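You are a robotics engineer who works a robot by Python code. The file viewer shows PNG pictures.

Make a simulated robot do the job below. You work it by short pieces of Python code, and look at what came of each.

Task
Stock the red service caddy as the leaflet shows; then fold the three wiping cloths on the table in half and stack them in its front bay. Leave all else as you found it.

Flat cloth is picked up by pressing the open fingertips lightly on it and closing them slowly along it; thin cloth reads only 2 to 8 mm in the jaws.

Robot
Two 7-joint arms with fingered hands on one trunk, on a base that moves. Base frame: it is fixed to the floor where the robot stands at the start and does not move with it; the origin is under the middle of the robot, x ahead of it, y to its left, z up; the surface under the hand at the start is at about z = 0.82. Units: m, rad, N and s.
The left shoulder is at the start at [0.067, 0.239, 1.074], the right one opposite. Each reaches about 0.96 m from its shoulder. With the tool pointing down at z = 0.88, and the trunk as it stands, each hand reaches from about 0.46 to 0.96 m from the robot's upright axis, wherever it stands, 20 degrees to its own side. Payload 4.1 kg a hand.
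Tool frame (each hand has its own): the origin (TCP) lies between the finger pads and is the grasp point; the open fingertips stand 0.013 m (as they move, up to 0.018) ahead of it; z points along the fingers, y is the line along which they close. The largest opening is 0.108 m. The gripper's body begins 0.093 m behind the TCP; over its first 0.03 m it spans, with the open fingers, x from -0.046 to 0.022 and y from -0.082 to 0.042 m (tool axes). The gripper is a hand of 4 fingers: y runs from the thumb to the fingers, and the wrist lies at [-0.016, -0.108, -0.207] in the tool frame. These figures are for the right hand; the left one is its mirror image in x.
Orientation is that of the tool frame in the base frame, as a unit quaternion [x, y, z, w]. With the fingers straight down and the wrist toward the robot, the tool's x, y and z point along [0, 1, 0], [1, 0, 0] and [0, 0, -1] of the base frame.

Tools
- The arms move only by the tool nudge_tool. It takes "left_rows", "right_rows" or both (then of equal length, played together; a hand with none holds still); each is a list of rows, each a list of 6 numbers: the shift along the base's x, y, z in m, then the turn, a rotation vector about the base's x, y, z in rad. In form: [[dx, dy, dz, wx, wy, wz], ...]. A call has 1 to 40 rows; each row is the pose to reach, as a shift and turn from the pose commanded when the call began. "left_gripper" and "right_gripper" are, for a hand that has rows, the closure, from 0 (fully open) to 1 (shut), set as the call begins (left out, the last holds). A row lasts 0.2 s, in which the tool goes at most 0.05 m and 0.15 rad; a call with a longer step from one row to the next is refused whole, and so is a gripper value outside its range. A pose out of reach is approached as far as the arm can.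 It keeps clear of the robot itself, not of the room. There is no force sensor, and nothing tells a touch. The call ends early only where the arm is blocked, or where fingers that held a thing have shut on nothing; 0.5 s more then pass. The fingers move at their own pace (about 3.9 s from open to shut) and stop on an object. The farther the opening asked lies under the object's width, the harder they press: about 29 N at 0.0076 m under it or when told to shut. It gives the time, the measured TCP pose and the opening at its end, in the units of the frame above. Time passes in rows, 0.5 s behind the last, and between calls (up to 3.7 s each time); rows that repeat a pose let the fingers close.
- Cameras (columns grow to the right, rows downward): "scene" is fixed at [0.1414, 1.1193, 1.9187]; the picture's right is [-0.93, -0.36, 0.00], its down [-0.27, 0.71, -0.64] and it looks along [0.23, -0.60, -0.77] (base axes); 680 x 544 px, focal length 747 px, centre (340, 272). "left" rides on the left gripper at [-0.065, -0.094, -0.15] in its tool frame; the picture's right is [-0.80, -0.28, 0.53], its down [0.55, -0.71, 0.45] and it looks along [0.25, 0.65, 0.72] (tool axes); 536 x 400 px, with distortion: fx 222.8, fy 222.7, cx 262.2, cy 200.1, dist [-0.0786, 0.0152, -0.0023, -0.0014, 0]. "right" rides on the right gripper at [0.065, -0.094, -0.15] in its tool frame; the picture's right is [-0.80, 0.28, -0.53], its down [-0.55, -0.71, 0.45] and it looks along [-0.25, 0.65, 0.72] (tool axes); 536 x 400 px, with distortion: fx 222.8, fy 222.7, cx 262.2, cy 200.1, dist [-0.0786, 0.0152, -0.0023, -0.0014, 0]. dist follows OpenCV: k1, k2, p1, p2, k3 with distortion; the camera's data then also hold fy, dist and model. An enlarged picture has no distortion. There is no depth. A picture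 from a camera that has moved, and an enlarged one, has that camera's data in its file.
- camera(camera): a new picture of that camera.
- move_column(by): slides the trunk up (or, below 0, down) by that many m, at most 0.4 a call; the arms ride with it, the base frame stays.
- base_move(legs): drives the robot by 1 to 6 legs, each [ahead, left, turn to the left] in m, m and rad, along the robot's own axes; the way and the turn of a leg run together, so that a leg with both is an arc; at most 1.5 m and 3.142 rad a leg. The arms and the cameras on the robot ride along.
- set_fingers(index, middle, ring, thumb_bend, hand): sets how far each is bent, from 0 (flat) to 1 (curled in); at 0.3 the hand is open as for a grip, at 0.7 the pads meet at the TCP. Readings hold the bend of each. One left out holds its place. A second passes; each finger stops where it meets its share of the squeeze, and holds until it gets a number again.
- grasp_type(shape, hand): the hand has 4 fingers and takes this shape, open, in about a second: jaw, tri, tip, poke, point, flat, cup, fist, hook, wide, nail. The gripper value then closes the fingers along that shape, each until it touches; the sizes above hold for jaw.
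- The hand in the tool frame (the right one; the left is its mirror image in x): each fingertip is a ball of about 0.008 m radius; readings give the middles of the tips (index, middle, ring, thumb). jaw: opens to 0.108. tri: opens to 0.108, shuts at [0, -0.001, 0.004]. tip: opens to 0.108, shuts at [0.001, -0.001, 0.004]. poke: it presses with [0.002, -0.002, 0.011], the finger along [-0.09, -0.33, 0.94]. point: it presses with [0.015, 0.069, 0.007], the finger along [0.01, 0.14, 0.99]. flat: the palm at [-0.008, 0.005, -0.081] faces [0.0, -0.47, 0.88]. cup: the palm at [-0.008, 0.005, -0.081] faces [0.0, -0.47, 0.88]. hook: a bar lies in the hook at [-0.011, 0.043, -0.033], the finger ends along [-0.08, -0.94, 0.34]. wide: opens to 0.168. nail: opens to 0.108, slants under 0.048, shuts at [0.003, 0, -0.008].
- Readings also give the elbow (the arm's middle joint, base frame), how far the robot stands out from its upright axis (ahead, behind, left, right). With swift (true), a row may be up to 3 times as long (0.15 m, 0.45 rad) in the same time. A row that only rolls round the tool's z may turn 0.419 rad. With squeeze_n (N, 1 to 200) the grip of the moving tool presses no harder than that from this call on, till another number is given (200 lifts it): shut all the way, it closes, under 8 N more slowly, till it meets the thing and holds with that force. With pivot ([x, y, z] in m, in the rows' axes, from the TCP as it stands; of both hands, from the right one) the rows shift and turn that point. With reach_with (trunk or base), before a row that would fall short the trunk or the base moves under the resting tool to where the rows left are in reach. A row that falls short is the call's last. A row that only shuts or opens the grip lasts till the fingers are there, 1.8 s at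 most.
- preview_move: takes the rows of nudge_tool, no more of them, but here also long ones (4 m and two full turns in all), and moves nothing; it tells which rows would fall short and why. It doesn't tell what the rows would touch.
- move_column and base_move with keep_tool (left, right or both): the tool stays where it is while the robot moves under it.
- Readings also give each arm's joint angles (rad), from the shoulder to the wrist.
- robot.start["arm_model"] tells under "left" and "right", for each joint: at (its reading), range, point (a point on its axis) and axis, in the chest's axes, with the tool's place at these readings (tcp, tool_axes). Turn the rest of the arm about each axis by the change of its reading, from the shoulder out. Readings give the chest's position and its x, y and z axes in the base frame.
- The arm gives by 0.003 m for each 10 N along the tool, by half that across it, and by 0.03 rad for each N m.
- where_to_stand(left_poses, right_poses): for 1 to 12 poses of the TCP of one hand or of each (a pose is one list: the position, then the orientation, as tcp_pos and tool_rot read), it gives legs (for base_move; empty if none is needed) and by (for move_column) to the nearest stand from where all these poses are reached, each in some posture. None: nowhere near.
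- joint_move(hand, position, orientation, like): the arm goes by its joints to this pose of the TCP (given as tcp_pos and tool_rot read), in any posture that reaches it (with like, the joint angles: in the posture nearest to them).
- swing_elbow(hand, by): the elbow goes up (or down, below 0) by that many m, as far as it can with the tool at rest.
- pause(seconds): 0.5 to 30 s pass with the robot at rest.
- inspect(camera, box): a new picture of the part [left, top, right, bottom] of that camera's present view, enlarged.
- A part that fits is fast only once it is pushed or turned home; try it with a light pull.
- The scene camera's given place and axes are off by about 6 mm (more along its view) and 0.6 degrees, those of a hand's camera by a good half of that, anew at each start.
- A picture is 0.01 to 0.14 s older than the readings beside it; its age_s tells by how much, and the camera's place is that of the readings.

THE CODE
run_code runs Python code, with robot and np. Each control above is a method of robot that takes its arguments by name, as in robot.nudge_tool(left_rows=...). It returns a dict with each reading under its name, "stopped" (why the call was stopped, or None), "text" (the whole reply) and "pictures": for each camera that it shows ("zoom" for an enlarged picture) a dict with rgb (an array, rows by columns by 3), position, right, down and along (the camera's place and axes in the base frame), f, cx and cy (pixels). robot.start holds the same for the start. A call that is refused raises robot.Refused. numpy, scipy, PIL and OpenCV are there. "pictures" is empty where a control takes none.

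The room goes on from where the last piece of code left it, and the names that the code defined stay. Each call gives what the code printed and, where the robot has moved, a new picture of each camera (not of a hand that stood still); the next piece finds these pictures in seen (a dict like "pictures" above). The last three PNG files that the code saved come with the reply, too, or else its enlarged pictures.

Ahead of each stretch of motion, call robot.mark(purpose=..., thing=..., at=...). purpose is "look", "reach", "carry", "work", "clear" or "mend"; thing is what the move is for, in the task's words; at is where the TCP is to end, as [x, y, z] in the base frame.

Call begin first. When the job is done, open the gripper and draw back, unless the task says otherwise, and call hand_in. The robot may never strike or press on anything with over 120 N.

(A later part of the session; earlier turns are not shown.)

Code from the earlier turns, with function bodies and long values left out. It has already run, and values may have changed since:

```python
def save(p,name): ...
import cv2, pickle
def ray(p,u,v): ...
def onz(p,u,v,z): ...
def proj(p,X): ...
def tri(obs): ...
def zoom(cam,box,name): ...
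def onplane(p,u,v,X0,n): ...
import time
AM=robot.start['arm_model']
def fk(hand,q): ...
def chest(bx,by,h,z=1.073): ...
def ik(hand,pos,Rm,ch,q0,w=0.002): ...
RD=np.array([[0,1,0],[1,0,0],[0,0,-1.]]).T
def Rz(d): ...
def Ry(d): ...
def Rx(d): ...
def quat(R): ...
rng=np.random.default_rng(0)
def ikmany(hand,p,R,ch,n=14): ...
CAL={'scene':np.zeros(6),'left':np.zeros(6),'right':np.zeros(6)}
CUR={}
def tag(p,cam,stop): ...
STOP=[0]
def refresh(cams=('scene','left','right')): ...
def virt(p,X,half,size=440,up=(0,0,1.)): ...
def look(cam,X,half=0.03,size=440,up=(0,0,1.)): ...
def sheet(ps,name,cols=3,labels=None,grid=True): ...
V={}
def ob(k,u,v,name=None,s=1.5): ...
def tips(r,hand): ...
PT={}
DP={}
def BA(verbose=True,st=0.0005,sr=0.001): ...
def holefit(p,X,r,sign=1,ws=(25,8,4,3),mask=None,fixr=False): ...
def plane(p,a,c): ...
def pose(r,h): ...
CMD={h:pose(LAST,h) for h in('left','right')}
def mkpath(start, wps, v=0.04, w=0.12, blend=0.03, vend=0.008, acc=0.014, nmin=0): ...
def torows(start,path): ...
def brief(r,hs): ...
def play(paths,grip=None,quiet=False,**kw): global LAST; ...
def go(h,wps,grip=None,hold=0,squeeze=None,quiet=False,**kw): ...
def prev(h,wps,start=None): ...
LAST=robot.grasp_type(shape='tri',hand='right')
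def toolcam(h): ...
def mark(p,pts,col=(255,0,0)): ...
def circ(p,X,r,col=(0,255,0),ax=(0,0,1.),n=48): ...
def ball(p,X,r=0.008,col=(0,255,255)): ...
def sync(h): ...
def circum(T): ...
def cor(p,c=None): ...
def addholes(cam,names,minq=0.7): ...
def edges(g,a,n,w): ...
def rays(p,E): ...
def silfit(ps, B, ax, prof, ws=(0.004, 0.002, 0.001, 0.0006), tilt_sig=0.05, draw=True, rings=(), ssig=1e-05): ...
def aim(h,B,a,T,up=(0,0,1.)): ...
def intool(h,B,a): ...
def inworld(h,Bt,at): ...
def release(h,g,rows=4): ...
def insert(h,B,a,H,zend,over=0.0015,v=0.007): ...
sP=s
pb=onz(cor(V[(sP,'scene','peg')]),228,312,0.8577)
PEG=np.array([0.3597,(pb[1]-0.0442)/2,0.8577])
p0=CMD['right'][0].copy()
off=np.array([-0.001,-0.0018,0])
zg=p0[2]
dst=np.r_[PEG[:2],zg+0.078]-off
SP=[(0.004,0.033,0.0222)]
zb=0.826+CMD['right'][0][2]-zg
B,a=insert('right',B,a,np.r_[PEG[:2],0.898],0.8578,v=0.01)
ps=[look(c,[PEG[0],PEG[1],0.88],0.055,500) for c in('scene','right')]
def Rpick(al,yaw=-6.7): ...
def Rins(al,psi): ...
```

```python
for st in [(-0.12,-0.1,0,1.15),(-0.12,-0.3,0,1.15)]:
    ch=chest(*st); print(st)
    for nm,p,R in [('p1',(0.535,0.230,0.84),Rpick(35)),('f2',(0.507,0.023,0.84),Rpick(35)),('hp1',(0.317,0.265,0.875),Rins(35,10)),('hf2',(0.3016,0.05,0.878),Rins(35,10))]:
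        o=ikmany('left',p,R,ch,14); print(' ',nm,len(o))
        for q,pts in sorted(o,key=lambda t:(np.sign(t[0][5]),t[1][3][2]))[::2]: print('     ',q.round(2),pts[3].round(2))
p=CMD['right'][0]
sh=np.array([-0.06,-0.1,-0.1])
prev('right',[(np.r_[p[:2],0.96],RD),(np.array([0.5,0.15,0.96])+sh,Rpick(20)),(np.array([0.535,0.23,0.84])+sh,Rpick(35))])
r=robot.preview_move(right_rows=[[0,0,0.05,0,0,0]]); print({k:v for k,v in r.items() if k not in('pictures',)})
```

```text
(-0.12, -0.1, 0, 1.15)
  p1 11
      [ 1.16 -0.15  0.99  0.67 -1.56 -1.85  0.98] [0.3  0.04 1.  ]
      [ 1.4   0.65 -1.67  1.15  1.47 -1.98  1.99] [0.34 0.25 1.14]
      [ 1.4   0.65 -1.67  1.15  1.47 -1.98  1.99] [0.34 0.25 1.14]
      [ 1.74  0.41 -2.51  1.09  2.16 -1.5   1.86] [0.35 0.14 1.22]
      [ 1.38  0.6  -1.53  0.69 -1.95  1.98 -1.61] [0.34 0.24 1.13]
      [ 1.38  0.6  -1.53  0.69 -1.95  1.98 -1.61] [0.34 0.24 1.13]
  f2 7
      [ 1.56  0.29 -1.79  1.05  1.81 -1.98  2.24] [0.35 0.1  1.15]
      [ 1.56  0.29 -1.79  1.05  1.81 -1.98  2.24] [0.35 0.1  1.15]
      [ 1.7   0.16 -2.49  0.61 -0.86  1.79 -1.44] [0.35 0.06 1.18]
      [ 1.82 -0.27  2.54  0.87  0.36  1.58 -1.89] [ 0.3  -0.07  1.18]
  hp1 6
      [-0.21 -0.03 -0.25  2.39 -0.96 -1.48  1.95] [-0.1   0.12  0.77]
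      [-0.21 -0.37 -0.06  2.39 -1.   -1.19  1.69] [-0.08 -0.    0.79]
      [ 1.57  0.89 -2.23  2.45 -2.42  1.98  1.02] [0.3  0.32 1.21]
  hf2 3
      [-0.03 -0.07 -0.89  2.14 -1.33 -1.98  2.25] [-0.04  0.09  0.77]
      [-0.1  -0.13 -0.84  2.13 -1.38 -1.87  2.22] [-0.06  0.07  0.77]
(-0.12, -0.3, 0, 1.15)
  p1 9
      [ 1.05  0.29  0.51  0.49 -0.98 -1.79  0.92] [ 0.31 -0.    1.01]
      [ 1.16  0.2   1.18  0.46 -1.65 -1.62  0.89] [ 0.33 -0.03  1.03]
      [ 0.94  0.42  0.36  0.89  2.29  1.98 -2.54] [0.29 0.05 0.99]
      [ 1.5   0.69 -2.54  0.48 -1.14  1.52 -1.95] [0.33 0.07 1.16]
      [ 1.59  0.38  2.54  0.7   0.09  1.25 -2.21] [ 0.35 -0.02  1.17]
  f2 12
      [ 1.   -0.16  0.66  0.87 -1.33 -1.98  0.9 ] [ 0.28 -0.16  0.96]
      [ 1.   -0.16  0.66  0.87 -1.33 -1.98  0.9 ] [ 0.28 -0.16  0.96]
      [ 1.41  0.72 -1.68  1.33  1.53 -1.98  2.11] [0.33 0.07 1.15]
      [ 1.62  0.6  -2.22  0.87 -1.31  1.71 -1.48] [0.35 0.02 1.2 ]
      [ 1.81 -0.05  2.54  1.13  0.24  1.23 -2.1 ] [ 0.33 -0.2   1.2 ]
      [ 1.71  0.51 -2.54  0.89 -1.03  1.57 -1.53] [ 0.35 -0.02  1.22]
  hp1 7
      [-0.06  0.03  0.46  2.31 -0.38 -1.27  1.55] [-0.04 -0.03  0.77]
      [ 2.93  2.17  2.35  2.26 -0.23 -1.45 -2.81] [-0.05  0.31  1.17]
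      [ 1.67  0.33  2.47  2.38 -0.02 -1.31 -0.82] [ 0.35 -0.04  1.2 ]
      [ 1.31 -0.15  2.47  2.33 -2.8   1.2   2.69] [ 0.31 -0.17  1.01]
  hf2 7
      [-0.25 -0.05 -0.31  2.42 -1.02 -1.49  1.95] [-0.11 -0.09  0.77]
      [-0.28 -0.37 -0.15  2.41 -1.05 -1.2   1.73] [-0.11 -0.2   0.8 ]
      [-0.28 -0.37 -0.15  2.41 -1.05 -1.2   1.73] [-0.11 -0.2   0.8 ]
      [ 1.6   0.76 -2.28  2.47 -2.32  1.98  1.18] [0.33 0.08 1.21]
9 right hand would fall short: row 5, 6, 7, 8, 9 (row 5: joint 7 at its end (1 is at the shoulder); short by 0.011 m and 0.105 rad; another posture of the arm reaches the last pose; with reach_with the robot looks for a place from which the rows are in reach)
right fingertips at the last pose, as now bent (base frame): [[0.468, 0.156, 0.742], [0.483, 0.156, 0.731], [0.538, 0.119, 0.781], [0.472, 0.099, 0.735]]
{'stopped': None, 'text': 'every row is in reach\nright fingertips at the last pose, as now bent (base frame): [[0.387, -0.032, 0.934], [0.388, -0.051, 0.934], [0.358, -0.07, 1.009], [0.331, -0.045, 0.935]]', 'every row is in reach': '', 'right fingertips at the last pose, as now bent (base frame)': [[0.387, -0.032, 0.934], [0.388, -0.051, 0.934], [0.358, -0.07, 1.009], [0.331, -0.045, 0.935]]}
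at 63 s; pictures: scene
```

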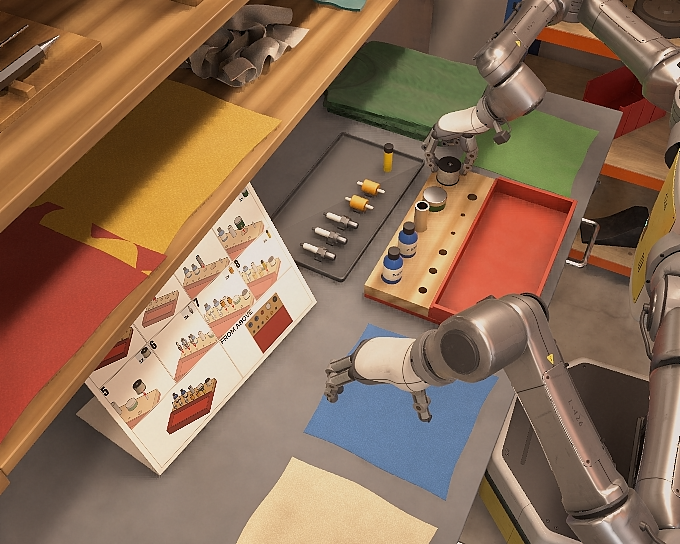

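```python
AMn={h:dict(at=np.array(AM[h]['at']),pt=np.array(AM[h]['point']),ax=np.array(AM[h]['axis'])/np.linalg.norm(AM[h]['axis'],axis=1)[:,None],tcp=np.array(AM[h]['tcp']),Rt=np.array(AM[h]['tool_axes']).T,rg=np.array(AM[h]['range'])) for h in AM}
def fkj(h,q):
    m=AMn[h]; R=np.eye(3); t=np.zeros(3); P=np.empty((7,3)); A=np.empty((7,3))
    for i in range(7):
        p=m['pt'][i]; ax=m['ax'][i]; P[i]=R@p+t; A[i]=R@ax
        Ri=cv2.Rodrigues(ax*(q[i]-m['at'][i]))[0]; t=R@(p-Ri@p)+t; R=R@Ri
    x=R@m['tcp']+t
    return x,R@m['Rt'],P,np.vstack([np.cross(A,x-P).T,A.T])
def track(h,q,path,ch,it=4):
    c,Rc=ch; q=np.array(q,float); rg=AMn[h]['rg']; Q=[];E=[];PP=[]
    for p,R in path:
        p=Rc.T@(p-c); R=Rc.T@R
        for k in range(it):
            x,Rt,P,J=fkj(h,q); e=np.r_[p-x,0.25*cv2.Rodrigues(R@Rt.T)[0].ravel()]; J=J*np.r_[1,1,1,.25,.25,.25][:,None]
            dq=J.T@np.linalg.solve(J@J.T+1e-4*np.eye(6),e); n=np.abs(dq).max(); q=np.clip(q+dq*min(1,0.35/max(n,1e-9)),rg[:,0]+0.02,rg[:,1]-0.02)
        x,Rt,P,J=fkj(h,q); Q.append(q); E.append(np.linalg.norm(np.r_[p-x,0.25*cv2.Rodrigues(R@Rt.T)[0].ravel()])); PP.append(P@Rc.T+c)
    return np.array(Q),np.array(E),np.array(PP)
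PICK=dict(p1=(0.536,0.230,0.84),p2=(0.531,0.182,0.84),p3=(0.525,0.135,0.84),f1=(0.513,0.0765,0.84),f2=(0.507,0.023,0.84))
HOLE=dict(p1='hp1',p2='hp2',p3='hp3',f1='hf1',f2='hf2')
def cyc(n,al,psi):
    a=np.array(PICK[n]); b=np.r_[PT[HOLE[n]][:2],0.875]; Rp=Rpick(al); Ri=Rins(al,psi)
    return mkpath((a,Rp),[(np.r_[a[:2],0.93],Rp),(np.r_[0.40,(a[1]+b[1])/2,1.0],Rz(psi*0.5)@Ry(al-55)@Rz(90)@RD),(np.r_[b[:2]-[0.01,0],0.97],Ri),(b,Ri)],v=0.05,w=0.15,acc=1,vend=0.1)
import itertools
res=[]; t0=time.time()
for bx,by,hd,tz,al,psi in itertools.product((-0.16,-0.12,-0.08),(0.1,0.2),(0,0.3),(1.073,1.17),(30,40),(15,40)):
    ch=chest(bx,by,hd,tz)
    for seed in ([1.17,0.33,-0.76,0.75,-1.31,1.62,2.43],[1.36,0.48,-1.44,0.83,-0.66,1.36,2.29],[1.7,0.46,-2.1,1.0,0.1,1.2,1.95]):
        Q,E,PP=track('right',seed,[(np.array(PICK['p1']),Rpick(al))]*4,ch)
        if E[-1]>0.002: continue
        q0=Q[-1]; out=[]
        for n in ('p1','f2'):
            Q,E,PP=track('right',q0,mkpath((np.array(PICK['p1']),Rpick(al)),[(PICK[n],Rpick(al))],acc=1,vend=.1)+cyc(n,al,psi),ch,it=3); out.append((Q,E,PP))
        Q=np.vstack([o[0] for o in out]);E=np.concatenate([o[1] for o in out]);PP=np.vstack([o[2] for o in out]); rg=AMn['right']['rg']
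        mg=np.minimum(Q-rg[:,0],rg[:,1]-Q).min(0)
        res.append(((bx,by,hd,tz,al,psi),q0,E.max(),mg,np.abs(Q[:,5]).min(),PP[:,3,2].min(),PP[:,3,2].max(),out[0][0][-1],out[1][0][-1]))
print(time.time()-t0,len(res))
good=[r for r in res if r[2]<0.003 and r[5]>0.93]
good.sort(key=lambda r:-min(r[3].min(),r[4]*0.6))
for r in good[:16]: print(r[0],r[1].round(2),'mg',r[3].min().round(2),r[3].argmin()+1,'q6',r[4].round(2),'elb',r[5].round(2),r[6].round(2),r[7].round(1),r[8].round(1))
```

```text
19.7102632522583 200
(-0.12, 0.2, 0, 1.17, 30, 40) [ 1.29  0.26 -1.5   0.39 -0.66  1.41  2.01] mg 0.21 4 q6 0.27 elb 1.05 1.23 [ 1.1  0.9 -1.4  2.2 -2.4  0.3  2.4] [ 0.2  1.3 -0.8  2.2 -0.9  0.5  0.4]
(-0.12, 0.2, 0, 1.073, 30, 40) [ 1.4   0.39 -1.46  0.62 -0.66  1.41  2.18] mg 0.13 4 q6 0.35 elb 1.03 1.18 [ 1.3  0.9 -1.3  2.2 -2.2  0.3  2.4] [ 0.4  1.5 -0.8  2.3 -0.8  0.5  0.6]
(-0.08, 0.2, 0, 1.17, 40, 40) [ 1.25  0.29 -1.5   0.49 -0.61  1.46  2.12] mg 0.12 4 q6 0.41 elb 1.06 1.23 [ 1.2  0.8 -1.5  2.2 -2.3  0.4  2.5] [ 0.4  1.4 -1.   2.3 -1.   0.5  0.8]
(-0.12, 0.1, 0, 1.073, 30, 40) [ 1.47  0.04 -1.52  0.13 -0.58  1.52  2.12] mg 0.1 4 q6 0.37 elb 1.0 1.21 [ 1.4  0.6 -1.4  2.2 -2.5  0.5  2.8] [ 0.8  1.2 -1.   2.3 -1.4  0.4  1.3]
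(-0.08, 0.2, 0, 1.17, 30, 40) [ 1.26  0.42 -1.47  0.78 -0.72  1.24  2.16] mg 0.09 4 q6 0.4 elb 1.06 1.25 [ 1.1  0.8 -1.4  2.3 -2.7  0.4  2.7] [ 0.1  1.3 -0.8  2.3 -0.9  0.4  0.4]
(-0.12, 0.1, 0.3, 1.17, 40, 40) [ 1.04  0.39 -0.71  0.5  -1.29  1.53  2.3 ] mg 0.07 4 q6 0.79 elb 0.94 1.07 [ 0.7  0.8 -0.9  2.2 -2.3  0.8  2.2] [-0.1  0.9 -0.2  2.3 -1.7  0.9  1.4]
(-0.08, 0.1, 0, 1.073, 40, 40) [ 1.42  0.15 -1.48  0.41 -0.56  1.48  2.28] mg 0.07 4 q6 0.46 elb 1.01 1.22 [ 1.6  0.6 -1.4  2.2 -2.3  0.5  2.9] [ 0.9  1.2 -1.1  2.4 -1.5  0.5  1.7]
(-0.16, 0.1, 0.3, 1.073, 40, 40) [ 1.32  0.47 -1.45  0.38 -0.53  1.54  2.23] mg 0.07 4 q6 0.23 elb 1.01 1.18 [ 1.4  1.  -1.4  2.2 -2.2  0.5  2.7] [ 0.6  1.6 -1.1  2.4 -1.   0.2  1.1]
(-0.08, 0.2, 0, 1.073, 40, 40) [ 1.35  0.42 -1.45  0.71 -0.61  1.45  2.29] mg 0.06 4 q6 0.48 elb 1.02 1.18 [ 1.3  0.9 -1.3  2.3 -2.1  0.5  2.5] [ 0.5  1.6 -0.9  2.4 -0.9  0.5  0.9]
(-0.12, 0.1, 0.3, 1.17, 30, 40) [ 0.99  0.48 -0.72  0.76 -1.37  1.4   2.37] mg 0.06 4 q6 0.65 elb 0.94 1.08 [ 0.7  0.8 -1.   2.2 -2.5  0.6  2.3] [-0.3  0.9 -0.2  2.3 -1.6  0.7  1.1]
(-0.16, 0.1, 0.3, 1.17, 30, 40) [ 1.22  0.49 -1.44  0.51 -0.64  1.29  2.12] mg 0.04 7 q6 0.14 elb 1.07 1.26 [ 1.1  0.9 -1.4  2.2 -2.8  0.5  2.9] [ 0.1  1.3 -0.8  2.3 -1.   0.2  0.6]
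(-0.12, 0.2, 0, 1.17, 30, 40) [ 1.47  0.29 -2.23  0.58  0.11  1.27  1.85] mg 0.09 4 q6 0.06 elb 1.12 1.36 [ 1.5  0.7 -2.1  2.1 -1.2 -0.5  1.3] [ 0.6  1.4 -1.3  2.3 -0.3  0.3 -0.2]
(-0.12, 0.2, 0, 1.073, 40, 40) [ 1.52  0.25 -2.27  0.38  0.22  1.59  2.02] mg 0.09 4 q6 0.05 elb 1.04 1.3 [ 1.8  0.9 -2.   2.2 -0.9 -0.2  1.4] [ 1.3  1.6 -1.8  2.4 -0.3  0.3  0.3]
(-0.08, 0.1, 0, 1.17, 30, 40) [ 1.53  0.19 -2.2   0.7   0.12  1.09  1.94] mg 0.07 4 q6 0.03 elb 1.13 1.39 [ 1.9  0.3 -2.4  2.1 -0.9 -0.9  1.4] [ 1.   1.2 -1.7  2.3 -1.6 -0.1  1.4]
(-0.12, 0.1, 0.3, 1.17, 40, 40) [ 1.18  0.51 -1.43  0.59 -0.58  1.34  2.21] mg 0.02 7 q6 0.11 elb 1.06 1.26 [ 1.2  0.9 -1.4  2.2 -2.6  0.6  3. ] [ 0.5  1.5 -1.2  2.3 -1.4  0.1  1.2]
(-0.08, 0.2, 0, 1.17, 40, 40) [ 1.45  0.31 -2.22  0.67  0.14  1.32  1.91] mg 0.03 4 q6 0.03 elb 1.12 1.37 [ 1.7  0.6 -2.3  2.2 -1.  -0.5  1.4] [ 0.8  1.5 -1.7  2.4 -0.4  0.2  0.1]
at 63 s; pictures: none, as the robot has not moved
```

```python
def evalst(par,names):
    bx,by,hd,tz,al,psi,q3=par; ch=chest(bx,by,hd,tz); rg=AMn['right']['rg']
    seed=[1.3,0.4,q3,0.8,-0.66-(q3+1.44)*0.95,1.4,2.25]
    Q,E,PP=track('right',seed,[(np.array(PICK[names[0]]),Rpick(al))]*4,ch)
    if E[-1]>0.002: return -9,None
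    q0=Q[-1]; out=[]
    for n in names:
        pre=mkpath((np.array(PICK[names[0]]),Rpick(al)),[(np.array(PICK[n])+[0,0,0.001],Rpick(al))],acc=1,vend=.1)
        out.append(track('right',q0,pre+cyc(n,al,psi),ch,it=3))
    Q=np.vstack([o[0] for o in out]);E=np.concatenate([o[1] for o in out]);PP=np.vstack([o[2] for o in out])
    mg=np.minimum(Q-rg[:,0],rg[:,1]-Q).min(0); mg[3]=min(Q[:,3].min()-0.3,2.513-Q[:,3].max())
    el=PP[:,3]; shelf=np.hypot(np.maximum(0,0.46+0.08*el[:,1]-el[:,0]),np.maximum(0,1.26-el[:,2])).min()
    sc=min(mg.min()/0.3,np.abs(Q[:,5]).min()/0.55,(el[:,2].min()-0.92)/0.09,(shelf-0.07)/0.07)-(E.max()>0.003)*5
    return sc,(q0,mg,np.abs(Q[:,5]).min(),el[:,2].min(),el[:,2].max(),shelf,[o[0][-1] for o in out])
def search(names,lo,hi,T=25):
    lo=np.array(lo);hi=np.array(hi); t0=time.time(); R=[]
    while time.time()-t0<T:
        if len(R)<60: par=lo+(hi-lo)*rng.random(7)
        else:
            R.sort(key=lambda r:-r[0]); par=np.clip(R[rng.integers(5)][1]+(hi-lo)*0.08*rng.standard_normal(7),lo,hi)
        s,i=evalst(par,names); R.append((s,par,i))
    R.sort(key=lambda r:-r[0])
    for s,par,i in R[:4]: print(round(s,2),par.round(2),i[0].round(2),'mg',i[1].round(2),np.round(i[2:6],2),[x.round(1) for x in i[6]])
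    return R
Rp_=search(['p1','p3'],[-0.22,-0.1,-0.3,1.07,30,10,-1.8],[-0.02,0.4,0.6,1.3,40,42,-0.6])
Rf_=search(['f1','f2'],[-0.25,-0.2,-0.3,1.07,30,10,-1.8],[-0.02,0.3,0.6,1.3,40,42,-0.6])
```

```text
1.05 [-0.11  0.4   0.36  1.3  31.98 41.67 -0.6 ] [ 0.55  0.83 -0.54  0.73 -1.29  1.56  1.88] mg [0.44 1.02 2.03 0.31 1.4  0.33 0.92] [0.9  1.04 1.19 0.19] [array([-0.5,  0.7, -0. ,  1.9, -1.3,  1. ,  0.4]), array([-0.6,  0.6,  0.3,  1.8, -1.2,  1.3,  0.2])]
1.04 [-0.11  0.4   0.41  1.3  33.16 42.   -0.6 ] [ 0.51  0.86 -0.51  0.72 -1.26  1.58  1.88] mg [0.4  1.01 2.05 0.31 1.43 0.32 0.93] [0.92 1.04 1.19 0.19] [array([-0.6,  0.7,  0. ,  2. , -1.3,  1. ,  0.4]), array([-0.7,  0.6,  0.3,  1.8, -1.2,  1.3,  0.2])]
1.03 [-0.11  0.4   0.45  1.3  33.79 42.   -0.6 ] [ 0.48  0.89 -0.49  0.72 -1.24  1.58  1.87] mg [0.37 0.99 2.07 0.31 1.44 0.31 0.94] [0.93 1.05 1.2  0.18] [array([-0.6,  0.6,  0.1,  2. , -1.3,  1. ,  0.4]), array([-0.7,  0.6,  0.3,  1.8, -1.2,  1.3,  0.2])]
1.03 [-0.1   0.4   0.38  1.3  32.34 42.   -0.63] [ 0.53  0.86 -0.56  0.75 -1.25  1.55  1.89] mg [0.41 1.03 2.01 0.31 1.43 0.34 0.92] [0.87 1.04 1.2  0.19] [array([-0.6,  0.7, -0. ,  2. , -1.3,  1. ,  0.4]), array([-0.7,  0.6,  0.3,  1.8, -1.2,  1.2,  0.2])]
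1.3 [-0.12  0.3   0.33  1.3  30.2  40.05 -0.76] [ 0.54  0.93 -0.68  0.77 -1.15  1.52  1.8 ] mg [0.41 1.11 1.89 0.39 1.63 0.41 1.02] [0.83 1.06 1.23 0.19] [array([-0.6,  0.7,  0. ,  1.9, -1.2,  1. ,  0.2]), array([-0.6,  0.7,  0.2,  1.8, -1.1,  1.2,  0.1])]
1.26 [-0.11  0.3   0.31  1.3  30.   42.   -0.68] [ 0.55  0.88 -0.62  0.76 -1.23  1.55  1.82] mg [0.48 1.1  1.95 0.4  1.55 0.38 1.  ] [0.93 1.05 1.2  0.2 ] [array([-0.6,  0.7,  0.1,  1.9, -1.2,  1.1,  0.2]), array([-0.6,  0.7,  0.2,  1.8, -1.2,  1.2,  0.1])]
1.25 [-0.12  0.28  0.37  1.3  30.   42.   -0.6 ] [ 0.48  0.89 -0.51  0.79 -1.27  1.55  1.85] mg [0.46 1.01 2.06 0.38 1.49 0.38 0.97] [0.98 1.04 1.18 0.2 ] [array([-0.6,  0.6,  0.1,  1.9, -1.3,  1.1,  0.3]), array([-0.6,  0.6,  0.2,  1.8, -1.2,  1.3,  0.2])]
1.23 [-0.12  0.3   0.38  1.3  31.28 42.   -0.77] [ 0.49  0.97 -0.66  0.79 -1.11  1.53  1.81] mg [0.37 1.11 1.91 0.39 1.67 0.41 1.02] [0.86 1.06 1.24 0.18] [array([-0.6,  0.7,  0.1,  1.9, -1.2,  1.1,  0.2]), array([-0.7,  0.7,  0.2,  1.8, -1.1,  1.2,  0.1])]
at 63 s; pictures: none, as the robot has not moved
```

```python
Ra=search(['p1','f2'],[-0.2,0.1,0,1.15,37,25,-1.4],[-0.05,0.4,0.45,1.4,37.01,42,-0.4],T=40)
for par in [(-0.09,0.33,0.2,1.3,37,40,-0.7),(-0.09,0.35,0.0,1.3,37,40,-0.7),(-0.09,0.3,0.3,1.3,37,40,-0.7),(-0.08,0.33,0.1,1.3,37,40,-0.7)]:
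    s,i=evalst(par,['p1','f2']); print(par,round(s,2), None if i is None else (i[0].round(2),i[1].round(2),np.round(i[2:6],2)))
refresh(); zoom('scene',[440,160,660,336],'a'); zoom('scene',[400,20,580,164],'b')
```

```text
0.88 [-0.05  0.31  0.17  1.34 37.   42.   -0.61] [ 0.72  0.49 -0.7   0.59 -1.37  1.52  1.95] mg [0.52 0.9  1.86 0.26 1.05 0.29 0.8 ] [0.56 1.08 1.2  0.17] [array([-0.1,  0.9, -0.7,  2. , -1.5,  0.6,  0.7]), array([-0.6,  0.8,  0. ,  1.8, -1.3,  1.2,  0.2])]
0.87 [-0.05  0.29  0.2   1.35 37.   40.94 -0.52] [ 0.72  0.45 -0.61  0.56 -1.45  1.51  1.95] mg [0.52 0.85 1.8  0.26 0.94 0.29 0.78] [0.48 1.08 1.17 0.17] [array([-0.1,  0.8, -0.8,  2. , -1.6,  0.5,  0.8]), array([-0.6,  0.7,  0. ,  1.8, -1.3,  1.2,  0.2])]
0.87 [-0.05  0.3   0.13  1.33 37.   41.94 -0.62] [ 0.77  0.45 -0.72  0.57 -1.38  1.52  1.96] mg [0.58 0.85 1.8  0.26 1.03 0.28 0.79] [0.56 1.07 1.18 0.17] [array([-0. ,  0.9, -0.8,  2. , -1.6,  0.6,  0.8]), array([-0.5,  0.8, -0. ,  1.8, -1.3,  1.2,  0.2])]
0.87 [-0.05  0.3   0.19  1.34 37.   42.   -0.56] [ 0.7   0.49 -0.65  0.61 -1.42  1.51  1.97] mg [0.51 0.89 1.84 0.26 1.   0.29 0.78] [0.53 1.08 1.18 0.17] [array([-0.1,  0.9, -0.7,  2. , -1.5,  0.5,  0.7]), array([-0.6,  0.7,  0. ,  1.8, -1.3,  1.2,  0.2])]
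(-0.09, 0.33, 0.2, 1.3, 37, 40, -0.7) 0.37 (array([ 0.81,  0.55, -0.76,  0.5 , -1.27,  1.58,  1.92]), array([0.54, 0.96, 1.81, 0.11, 1.18, 0.23, 0.83]), array([0.62, 1.05, 1.2 , 0.18]))
(-0.09, 0.35, 0.0, 1.3, 37, 40, -0.7) -9 None
(-0.09, 0.3, 0.3, 1.3, 37, 40, -0.7) 0.67 (array([ 0.71,  0.65, -0.71,  0.68, -1.25,  1.51,  2.02]), array([0.42, 1.06, 1.86, 0.2 , 1.09, 0.3 , 0.77]), array([0.42, 1.07, 1.22, 0.17]))
(-0.08, 0.33, 0.1, 1.3, 37, 40, -0.7) 0.02 (array([ 0.91,  0.42, -0.81,  0.37, -1.3 ,  1.6 ,  1.87]), array([0.67, 0.82, 1.76, 0.01, 1.16, 0.21, 0.84]), array([0.65, 1.04, 1.18, 0.18]))
at 63 s; pictures: a.png, b.png
```

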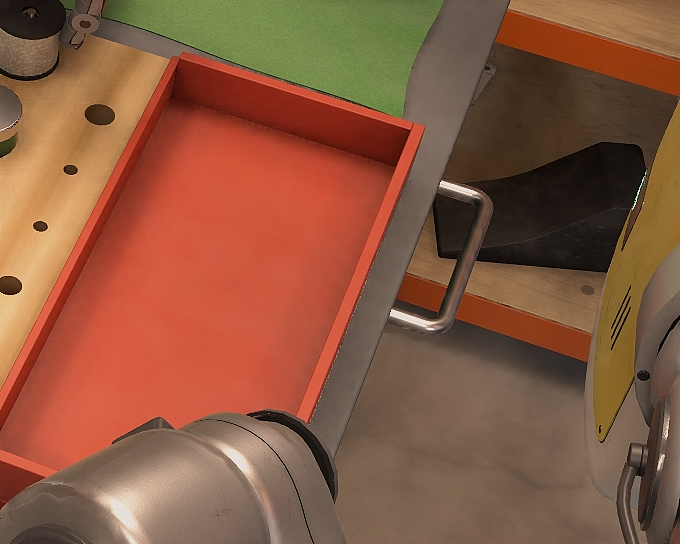

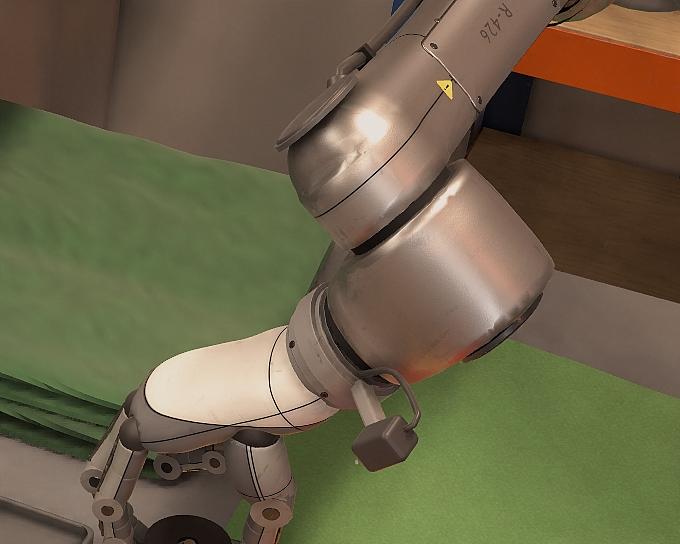

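```python
q=np.array(LAST['right_joint angles']); P1=np.array([0.35,-0.042,0.985])
Q,E,PP=track('right',q,mkpath(CMD['right'],[(P1,RD)]),chest(-0.1586,0.0994,0)); q=Q[-1]
for t in np.linspace(0,1,10): Q,E,PP=track('right',q,[(P1,RD)],chest(-0.1586,0.0994,0,1.073+0.25*t)); q=Q[-1]
print(q.round(2),E,PP[-1,3])
for t in np.linspace(0,1,10): Q,E,PP=track('right',q,[(P1,RD)],chest(-0.1586+0.1036*t,0.0994+0.2*t,0.22*t,1.323)); q=Q[-1]
print(q.round(2),E,PP[-1,3]); qa=q
ch=chest(-0.055,0.2994,0.22,1.323)
Q,E,PP=track('right',[0.72,0.49,-0.68,0.59,-1.37,1.52,1.95],[(np.array(PICK['p1']),Rpick(37))]*4,ch); qp=Q[-1]; print('pick',qp.round(2),E[-1],PP[-1,3])
for P2,al in [((0.39,0.2,1.0),0),((0.41,0.21,1.0),5),((0.42,0.22,0.99),10)]:
    Q,E,PP=track('right',qp,mkpath((np.array(PICK['p1']),Rpick(37)),[((0.536,0.23,0.92),Rpick(37)),(P2,Rpick(al))]),ch); qb=Q[-1]; print(P2,al,qb.round(2),E.max(),PP[-1,3],'wrist',PP[-1,5])
    for t in np.linspace(0,1,9):
        x,R,P,J=fkj('right',qa+(qb-qa)*t); x=ch[1]@x+ch[0]; R=ch[1]@R; P=P@ch[1].T+ch[0]
        print('   tcp',x.round(3),'cam',(x+R@[0.065,-0.094,-0.15]).round(2),'wrist',P[5].round(2),'elb',P[3].round(2),'tipz',min((x+R@[0,s*0.065,0.012])[2] for s in(1,-1)).round(3))
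```

```text
[ 1.16  0.98 -1.34  2.19 -2.46  1.38 -1.58] [0.] [ 0.2249 -0.3782  1.2866]
[ 0.8   1.94 -1.49  2.49 -2.8   0.83 -1.42] [0.0386] [ 0.165  -0.2718  1.4411]
pick [ 0.68  0.55 -0.66  0.71 -1.37  1.51  2.03] 2.7755575615628914e-17 [ 0.3634 -0.0104  1.0881]
(0.39, 0.2, 1.0) 0 [ 0.32  1.08 -0.46  2.14 -1.74  1.14  2.68] 1.0250090199657402e-09 [ 0.2573 -0.2071  1.1523] wrist [0.3935 0.0906 1.207 ]
   tcp [ 0.371 -0.07   0.982] cam [0.28 0.01 1.13] wrist [ 0.26 -0.07  1.19] elb [ 0.17 -0.27  1.44] tipz 0.969
   tcp [ 0.397 -0.016  0.979] cam [0.34 0.03 1.15] wrist [ 0.28 -0.05  1.18] elb [ 0.2  -0.27  1.41] tipz 0.961
   tcp [0.424 0.03  0.981] cam [0.39 0.03 1.17] wrist [ 0.3  -0.02  1.18] elb [ 0.22 -0.27  1.38] tipz 0.947
   tcp [0.448 0.065 0.985] cam [0.42 0.02 1.17] wrist [0.32 0.01 1.17] elb [ 0.24 -0.26  1.35] tipz 0.934
   tcp [0.462 0.089 0.985] cam [0.42 0.   1.15] wrist [0.33 0.04 1.18] elb [ 0.26 -0.26  1.31] tipz 0.923
   tcp [0.461 0.109 0.98 ] cam [0.4  0.   1.12] wrist [0.35 0.06 1.18] elb [ 0.26 -0.25  1.27] tipz 0.92
   tcp [0.445 0.132 0.975] cam [0.36 0.02 1.11] wrist [0.36 0.08 1.19] elb [ 0.27 -0.24  1.23] tipz 0.929
   tcp [0.418 0.163 0.979] cam [0.33 0.07 1.11] wrist [0.38 0.09 1.2 ] elb [ 0.27 -0.22  1.19] tipz 0.952
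   tcp [0.39 0.2  1.  ] cam [0.31 0.11 1.15] wrist [0.39 0.09 1.21] elb [ 0.26 -0.21  1.15] tipz 0.988
(0.41, 0.21, 1.0) 5 [ 0.39  1.02 -0.49  2.02 -1.66  1.19  2.65] 1.1590642818573087e-09 [ 0.2767 -0.1888  1.1444] wrist [0.4313 0.0985 1.2048]
   tcp [ 0.371 -0.07   0.982] cam [0.28 0.01 1.13] wrist [ 0.26 -0.07  1.19] elb [ 0.17 -0.27  1.44] tipz 0.969
   tcp [ 0.402 -0.019  0.977] cam [0.34 0.03 1.15] wrist [ 0.29 -0.05  1.18] elb [ 0.2  -0.27  1.41] tipz 0.96
   tcp [0.434 0.025 0.979] cam [0.4  0.03 1.16] wrist [ 0.31 -0.02  1.17] elb [ 0.22 -0.27  1.38] tipz 0.945
   tcp [0.462 0.059 0.981] cam [0.43 0.02 1.16] wrist [0.33 0.01 1.17] elb [ 0.25 -0.26  1.34] tipz 0.93
   tcp [0.479 0.084 0.98 ] cam [0.44 0.   1.15] wrist [0.35 0.04 1.17] elb [ 0.26 -0.25  1.3 ] tipz 0.918
   tcp [0.48  0.106 0.974] cam [0.42 0.   1.12] wrist [0.37 0.07 1.18] elb [ 0.28 -0.24  1.26] tipz 0.915
   tcp [0.465 0.133 0.97 ] cam [0.39 0.03 1.11] wrist [0.39 0.09 1.19] elb [ 0.28 -0.22  1.22] tipz 0.924
   tcp [0.438 0.169 0.975] cam [0.36 0.07 1.12] wrist [0.41 0.1  1.2 ] elb [ 0.28 -0.21  1.18] tipz 0.95
   tcp [0.41 0.21 1.  ] cam [0.35 0.12 1.16] wrist [0.43 0.1  1.2 ] elb [ 0.28 -0.19  1.14] tipz 0.988
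(0.42, 0.22, 0.99) 10 [ 0.42  0.97 -0.52  1.92 -1.61  1.22  2.62] 1.1688808557648633e-09 [ 0.288  -0.172   1.1331] wrist [0.4589 0.1065 1.191 ]
   tcp [ 0.371 -0.07   0.982] cam [0.28 0.01 1.13] wrist [ 0.26 -0.07  1.19] elb [ 0.17 -0.27  1.44] tipz 0.969
   tcp [ 0.405 -0.022  0.975] cam [0.35 0.03 1.15] wrist [ 0.29 -0.05  1.18] elb [ 0.2  -0.27  1.41] tipz 0.958
   tcp [0.44  0.021 0.974] cam [0.41 0.03 1.16] wrist [ 0.32 -0.02  1.17] elb [ 0.23 -0.27  1.37] tipz 0.941
   tcp [0.471 0.055 0.974] cam [0.44 0.02 1.16] wrist [0.34 0.01 1.17] elb [ 0.25 -0.26  1.34] tipz 0.924
   tcp [0.49 0.08 0.97] cam [0.45 0.   1.14] wrist [0.37 0.04 1.17] elb [ 0.27 -0.25  1.3 ] tipz 0.909
   tcp [0.491 0.105 0.963] cam [0.44 0.   1.11] wrist [0.39 0.07 1.17] elb [ 0.28 -0.23  1.26] tipz 0.904
   tcp [0.475 0.135 0.957] cam [0.4  0.03 1.1 ] wrist [0.41 0.09 1.18] elb [ 0.29 -0.21  1.21] tipz 0.913
   tcp [0.447 0.175 0.963] cam [0.37 0.08 1.11] wrist [0.44 0.1  1.19] elb [ 0.29 -0.19  1.17] tipz 0.938
   tcp [0.42 0.22 0.99] cam [0.37 0.13 1.15] wrist [0.46 0.11 1.19] elb [ 0.29 -0.17  1.13] tipz 0.978
at 63 s; pictures: none, as the robot has not moved
```

```python
p=CMD['right'][0].copy()
robot.mark(purpose='clear',thing='spool',at=[float(p[0]),float(p[1]),float(p[2]+0.25)])
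release('right',0.33,2); print(LAST['right_width'])
LAST=robot.move_column(by=0.25,keep_tool='left'); STOP[0]+=1; print(LAST['text'])
qa=np.array(LAST['right_joint angles']); c0=chest(-0.1586,0.0994,0,LAST['chest position'][2])
Q,E,PP=track('right',qp,mkpath((np.array(PICK['p1']),Rpick(37)),[((0.536,0.23,0.92),Rpick(37)),((0.40,0.21,0.99),Rpick(5))]),ch); qb=Q[-1]; print(qb)
for t in np.linspace(0,1,9):
    x,R,P,J=fkj('right',qa+(qb-qa)*t); x=c0[1]@x+c0[0]; R=c0[1]@R; P=P@c0[1].T+c0[0]
    print('   tcp',x.round(3),'cam',(x+R@[0.065,-0.094,-0.15]).round(2),'wrist',P[5].round(2),'elb',P[3].round(2),'tipz',min((x+R@[0,s*0.065,0.012])[2] for s in(1,-1)).round(3))
XB,RB_=x,R
```

```text
0.0744
t: 69.2
left_tcp_pos: [0.2802, 0.6119, 1.0457]
left_tool_rot: [0.707, 0.708, -0.002, 0.0]
left_width: 0.1075
left_shape: jaw
left_bend: [0.3, 0.3, 0.3, 0.3]
left_fingertips: [[-0.009, 0.0616, 0.004], [0.0098, 0.0616, 0.0036], [0.0279, 0.0618, 0.0013], [0.007, -0.0611, 0.0017]]
left_joint angles: [-0.33, 1.08, 0.326, 2.323, 0.942, -1.269, 0.45]
left_elbow: [-0.155, 0.68, 1.156]
right_tcp_pos: [0.3625, -0.0411, 1.1366]
right_tool_rot: [0.708, 0.706, -0.002, -0.001]
right_width: 0.0744
right_shape: tri
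right_bend: [0.43, 0.43, 0.95, 0.42]
right_fingertips: [[0.0093, 0.0444, 0.005], [-0.0091, 0.0438, 0.0037], [-0.0272, -0.0074, -0.0599], [-0.0048, -0.0439, 0.0029]]
right_joint angles: [1.401, 1.1, -1.166, 2.211, -2.084, 1.477, -1.7]
right_elbow: [0.219, -0.387, 1.38]
trunk travel left (down, up): [-0.83, 0.11]
robot x, y, heading: [-0.1585, 0.0994, 0.001]
stands out: [0.6, 0.29, 0.66, 0.55]
chest position: [-0.1557, 0.1012, 1.3214]
chest axes: [[1.0, 0.0015, -0.0027], [-0.0015, 1.0, -0.001], [0.0027, 0.001, 1.0]]
[ 0.3621  1.0236 -0.4948  2.0402 -1.6858  1.1696  2.6537]
   tcp [ 0.36  -0.043  1.139] cam [0.27 0.02 1.29] wrist [ 0.25 -0.06  1.35] elb [ 0.22 -0.39  1.38] tipz 1.127
   tcp [ 0.357 -0.017  1.124] cam [0.31 0.01 1.3 ] wrist [ 0.26 -0.07  1.33] elb [ 0.21 -0.4   1.34] tipz 1.099
   tcp [ 0.362 -0.006  1.114] cam [ 0.35 -0.03  1.3 ] wrist [ 0.26 -0.08  1.31] elb [ 0.2  -0.41  1.31] tipz 1.071
   tcp [ 0.37  -0.012  1.101] cam [ 0.37 -0.08  1.28] wrist [ 0.27 -0.09  1.3 ] elb [ 0.19 -0.42  1.27] tipz 1.043
   tcp [ 0.372 -0.031  1.08 ] cam [ 0.35 -0.14  1.23] wrist [ 0.27 -0.11  1.28] elb [ 0.17 -0.42  1.24] tipz 1.018
   tcp [ 0.36  -0.056  1.052] cam [ 0.31 -0.18  1.18] wrist [ 0.27 -0.13  1.26] elb [ 0.14 -0.43  1.21] tipz 0.998
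   tcp [ 0.334 -0.077  1.023] cam [ 0.26 -0.2   1.15] wrist [ 0.27 -0.15  1.24] elb [ 0.12 -0.44  1.18] tipz 0.986
   tcp [ 0.299 -0.087  1.   ] cam [ 0.21 -0.18  1.14] wrist [ 0.27 -0.17  1.21] elb [ 0.08 -0.44  1.16] tipz 0.98
   tcp [ 0.266 -0.086  0.988] cam [ 0.19 -0.16  1.14] wrist [ 0.26 -0.2   1.19] elb [ 0.05 -0.45  1.14] tipz 0.976
at 69 s; pictures: scene, right
```

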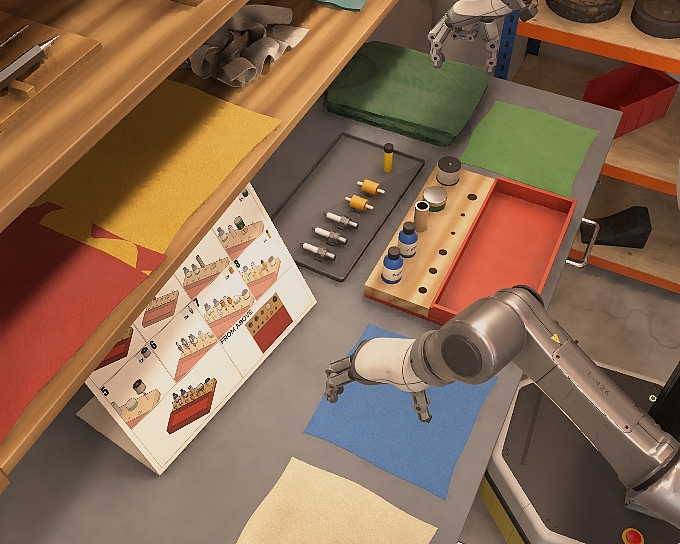

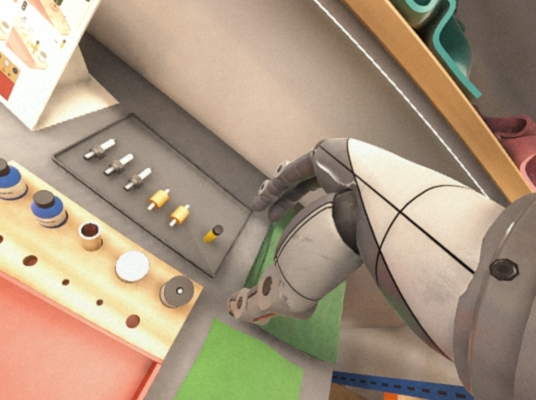

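```python
refresh(); sO=STOP[0]
for c in('right','scene'):
    V[(sO,c,'green')]=look(c,[0.235,-0.25,0.822],0.2,700)
    V[(sO,c,'bay')]=look(c,[0.2,0.02,0.85],0.2,700)
    V[(sO,c,'full')]=CUR[c]
sheet([V[(sO,c,n)] for n in('green','bay') for c in('right','scene')],'a.png',2)
robot.mark(purpose='reach',thing='first spark plug',at=[0.536,0.23,0.84])
LAST=robot.joint_move(hand='right',position=[float(x) for x in XB+[0,0,0.005]],orientation=[float(x) for x in quat(RB_)],like=[float(x) for x in qb]); STOP[0]+=1
CMD['right']=pose(LAST,'right'); brief(LAST,['right'])
```

```text
t 74.1 stopped: None
right tcp [ 0.2655 -0.087   0.9931] err mm [0. 0. 0.] rot err [0. 0. 0.] w 0.0746 bend [0.43, 0.43, 0.95, 0.42] 
  tips [[0.0093, 0.0444, 0.005], [-0.0091, 0.0438, 0.0037], [-0.0272, -0.0074, -0.0599], [-0.0048, -0.0439, 0.0029]] 
  q [0.367, 1.042, -0.497, 2.053, -1.676, 1.157, 2.66] elb [0.05, -0.453, 1.147]
at 74 s; pictures: scene, right, a.png
```

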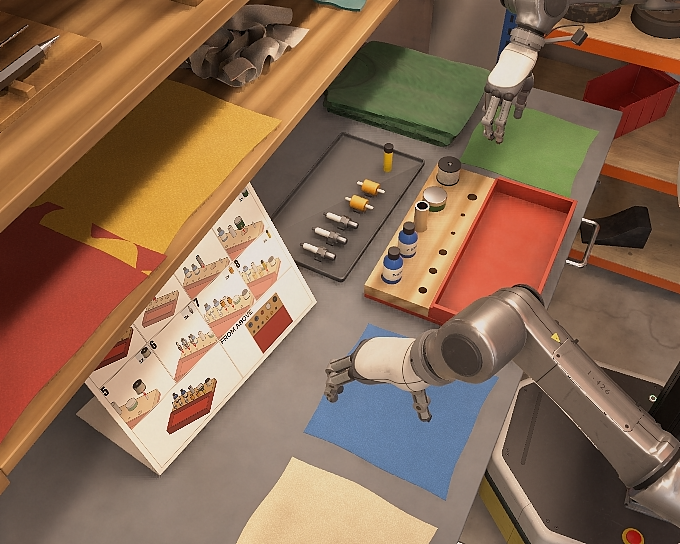

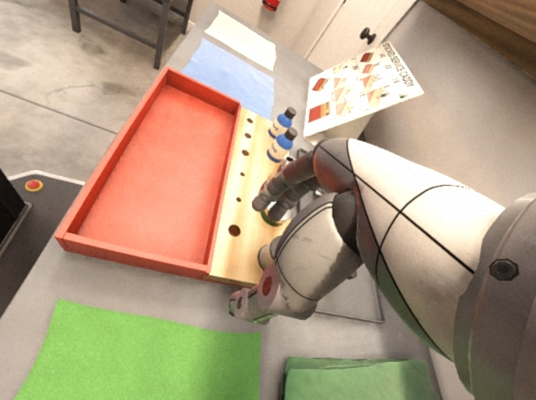

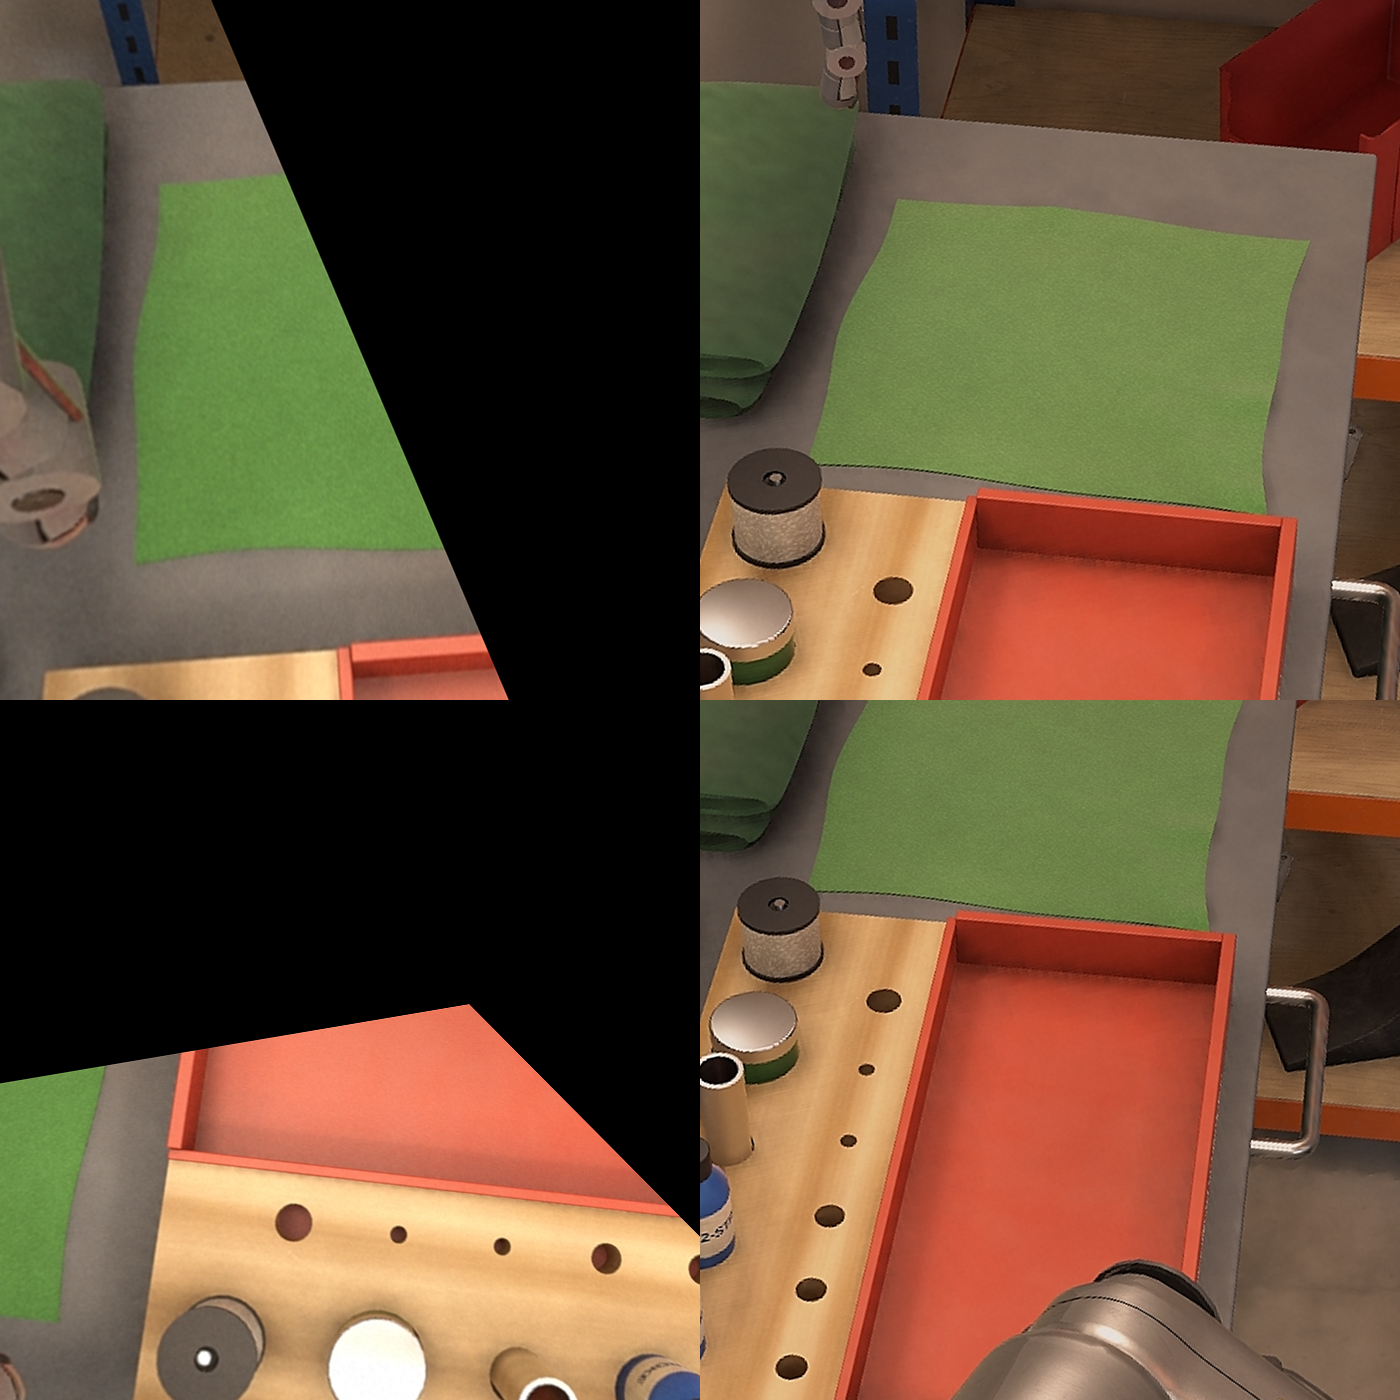

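```python
refresh(); s=STOP[0]; sQ=s; rc=cor(CUR['right'])
for uv in [(75,31),(123,2),(157,69),(183,34)]: print('stool',onz(rc,*uv,0))
addholes('right',['hy','hf2','hf1','hp3','hp2','hp1']); BA(False); print(CAL['right']*1000,DP[(s,'right')]*1000)
V[(s,'right','full')]=CUR['right']
V[(s,'right','bay1')]=look('right',[0.17,-0.06,0.85],0.12,600); V[(s,'right','bay2')]=look('right',[0.2,0.3,0.85],0.12,600)
sheet([V[(s,'right','bay1')],V[(s,'right','bay2')]],'a.png',2)
zoom('right',[20,0,320,140],'b')
```

```text
stool [-0.7348  1.7253  0.    ]
stool [-0.6702  2.5188  0.    ]
stool [-0.1375  1.6792  0.    ]
stool [-0.0854  2.4633  0.    ]
right hy [-1.7 -1.   0. ] 20.3 1.0 used
right hf2 [-1.7 -1.   0. ] 9.4 1.0 used
right hf1 [-1.8 -1.1  0. ] 9.4 1.0 used
right hp3 [-1.8 -1.1  0. ] 16.3 1.0 used
right hp2 [-1.8 -0.9  0. ] 16.3 1.0 used
right hp1 [-1.9 -0.8  0. ] 16.3 1.0 used
rms 0.44 bad []
[ 1.9798 -1.2885  4.6677 -3.5027  7.8027 -0.7835] [ 0.2857 -0.0464  0.0914 -0.1335  0.5378  0.1705]
at 74 s; pictures: a.png, b.png
```

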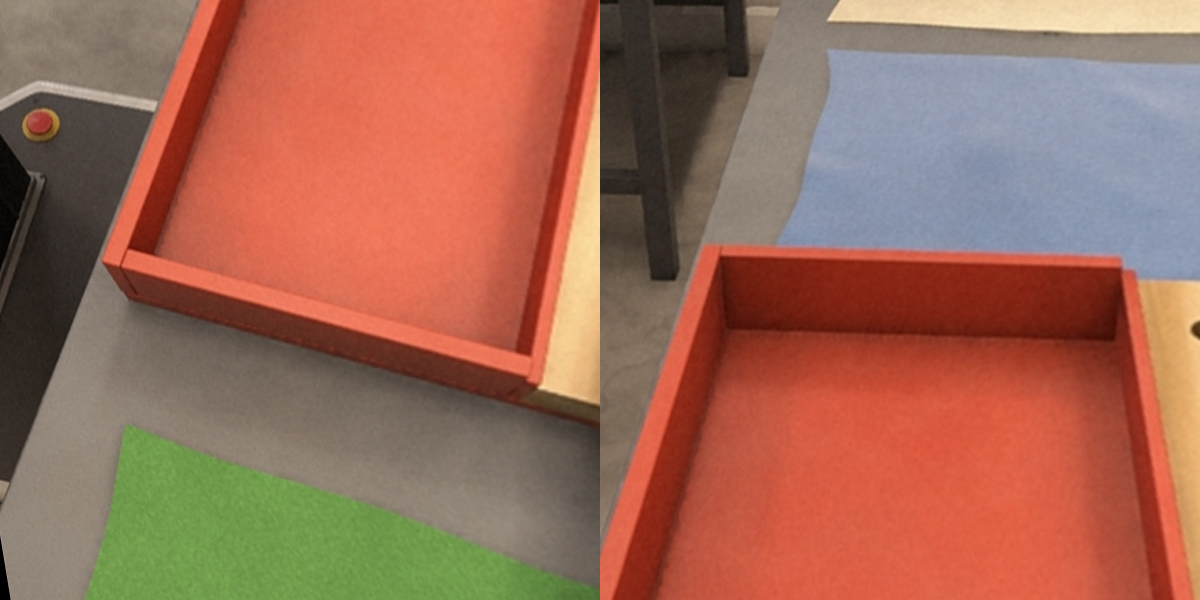

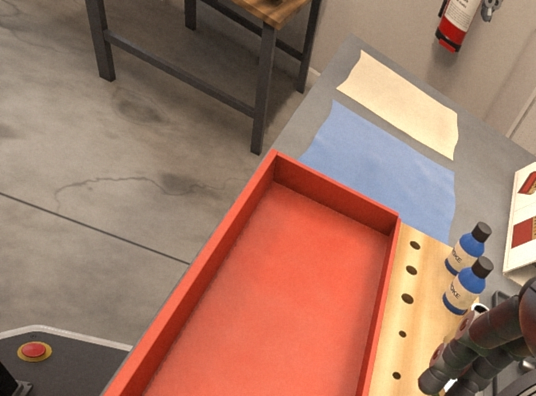

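```python
LAST=robot.grasp_type(shape='tip',hand='right'); STOP[0]+=1; brief(LAST,['right'])
LAST=robot.base_move(legs=[[0.123,0.189,0.22]]); STOP[0]+=1; print(LAST['text'])
refresh(); CMD['right']=toolcam('right'); CMD['left']=toolcam('left')
```

```text
t 75.0 stopped: None
right tcp [ 0.2659 -0.0866  0.9936] err mm [0.4 0.4 0.5] rot err [0. 0. 0.] w 0.1059 bend [0.31, 0.9, 0.95, 0.3] 
  tips [[-0.0002, 0.0583, 0.0038], [-0.0094, -0.0034, -0.0465], [-0.0272, -0.0074, -0.0599], [-0.007, -0.0612, 0.002]] 
  q [0.368, 1.042, -0.499, 2.053, -1.676, 1.159, 2.66] elb [0.051, -0.453, 1.147]
t: 77.1
left_tcp_pos: [0.2624, 0.8963, 1.0457]
left_tool_rot: [0.627, 0.779, -0.002, 0.0]
left_width: 0.1075
left_shape: jaw
left_bend: [0.3, 0.3, 0.3, 0.3]
left_fingertips: [[-0.009, 0.0616, 0.004], [0.0098, 0.0616, 0.0036], [0.0279, 0.0618, 0.0013], [0.007, -0.0611, 0.0017]]
left_joint angles: [-0.328, 1.079, 0.321, 2.32, 0.941, -1.269, 0.449]
left_elbow: [-0.177, 0.869, 1.157]
right_tcp_pos: [0.3967, 0.2111, 0.9935]
right_tool_rot: [0.06, 0.997, 0.001, -0.043]
right_width: 0.1038
right_shape: tip
right_bend: [0.31, 0.93, 0.95, 0.31]
right_fingertips: [[-0.0002, 0.0599, 0.0046], [-0.0101, -0.0035, -0.0506], [-0.0272, -0.0074, -0.0599], [-0.007, -0.0612, 0.002]]
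right_joint angles: [0.37, 1.04, -0.499, 2.053, -1.676, 1.159, 2.66]
right_elbow: [0.264, -0.194, 1.147]
trunk travel left (down, up): [-0.83, 0.11]
robot x, y, heading: [-0.0593, 0.3, 0.215]
stands out: [0.52, 0.29, 0.66, 0.64]
chest position: [-0.0556, 0.3045, 1.3231]
chest axes: [[0.9768, 0.214, -0.003], [-0.214, 0.9768, -0.0018], [0.0025, 0.0024, 1.0]]
at 77 s; pictures: scene, right, left
```

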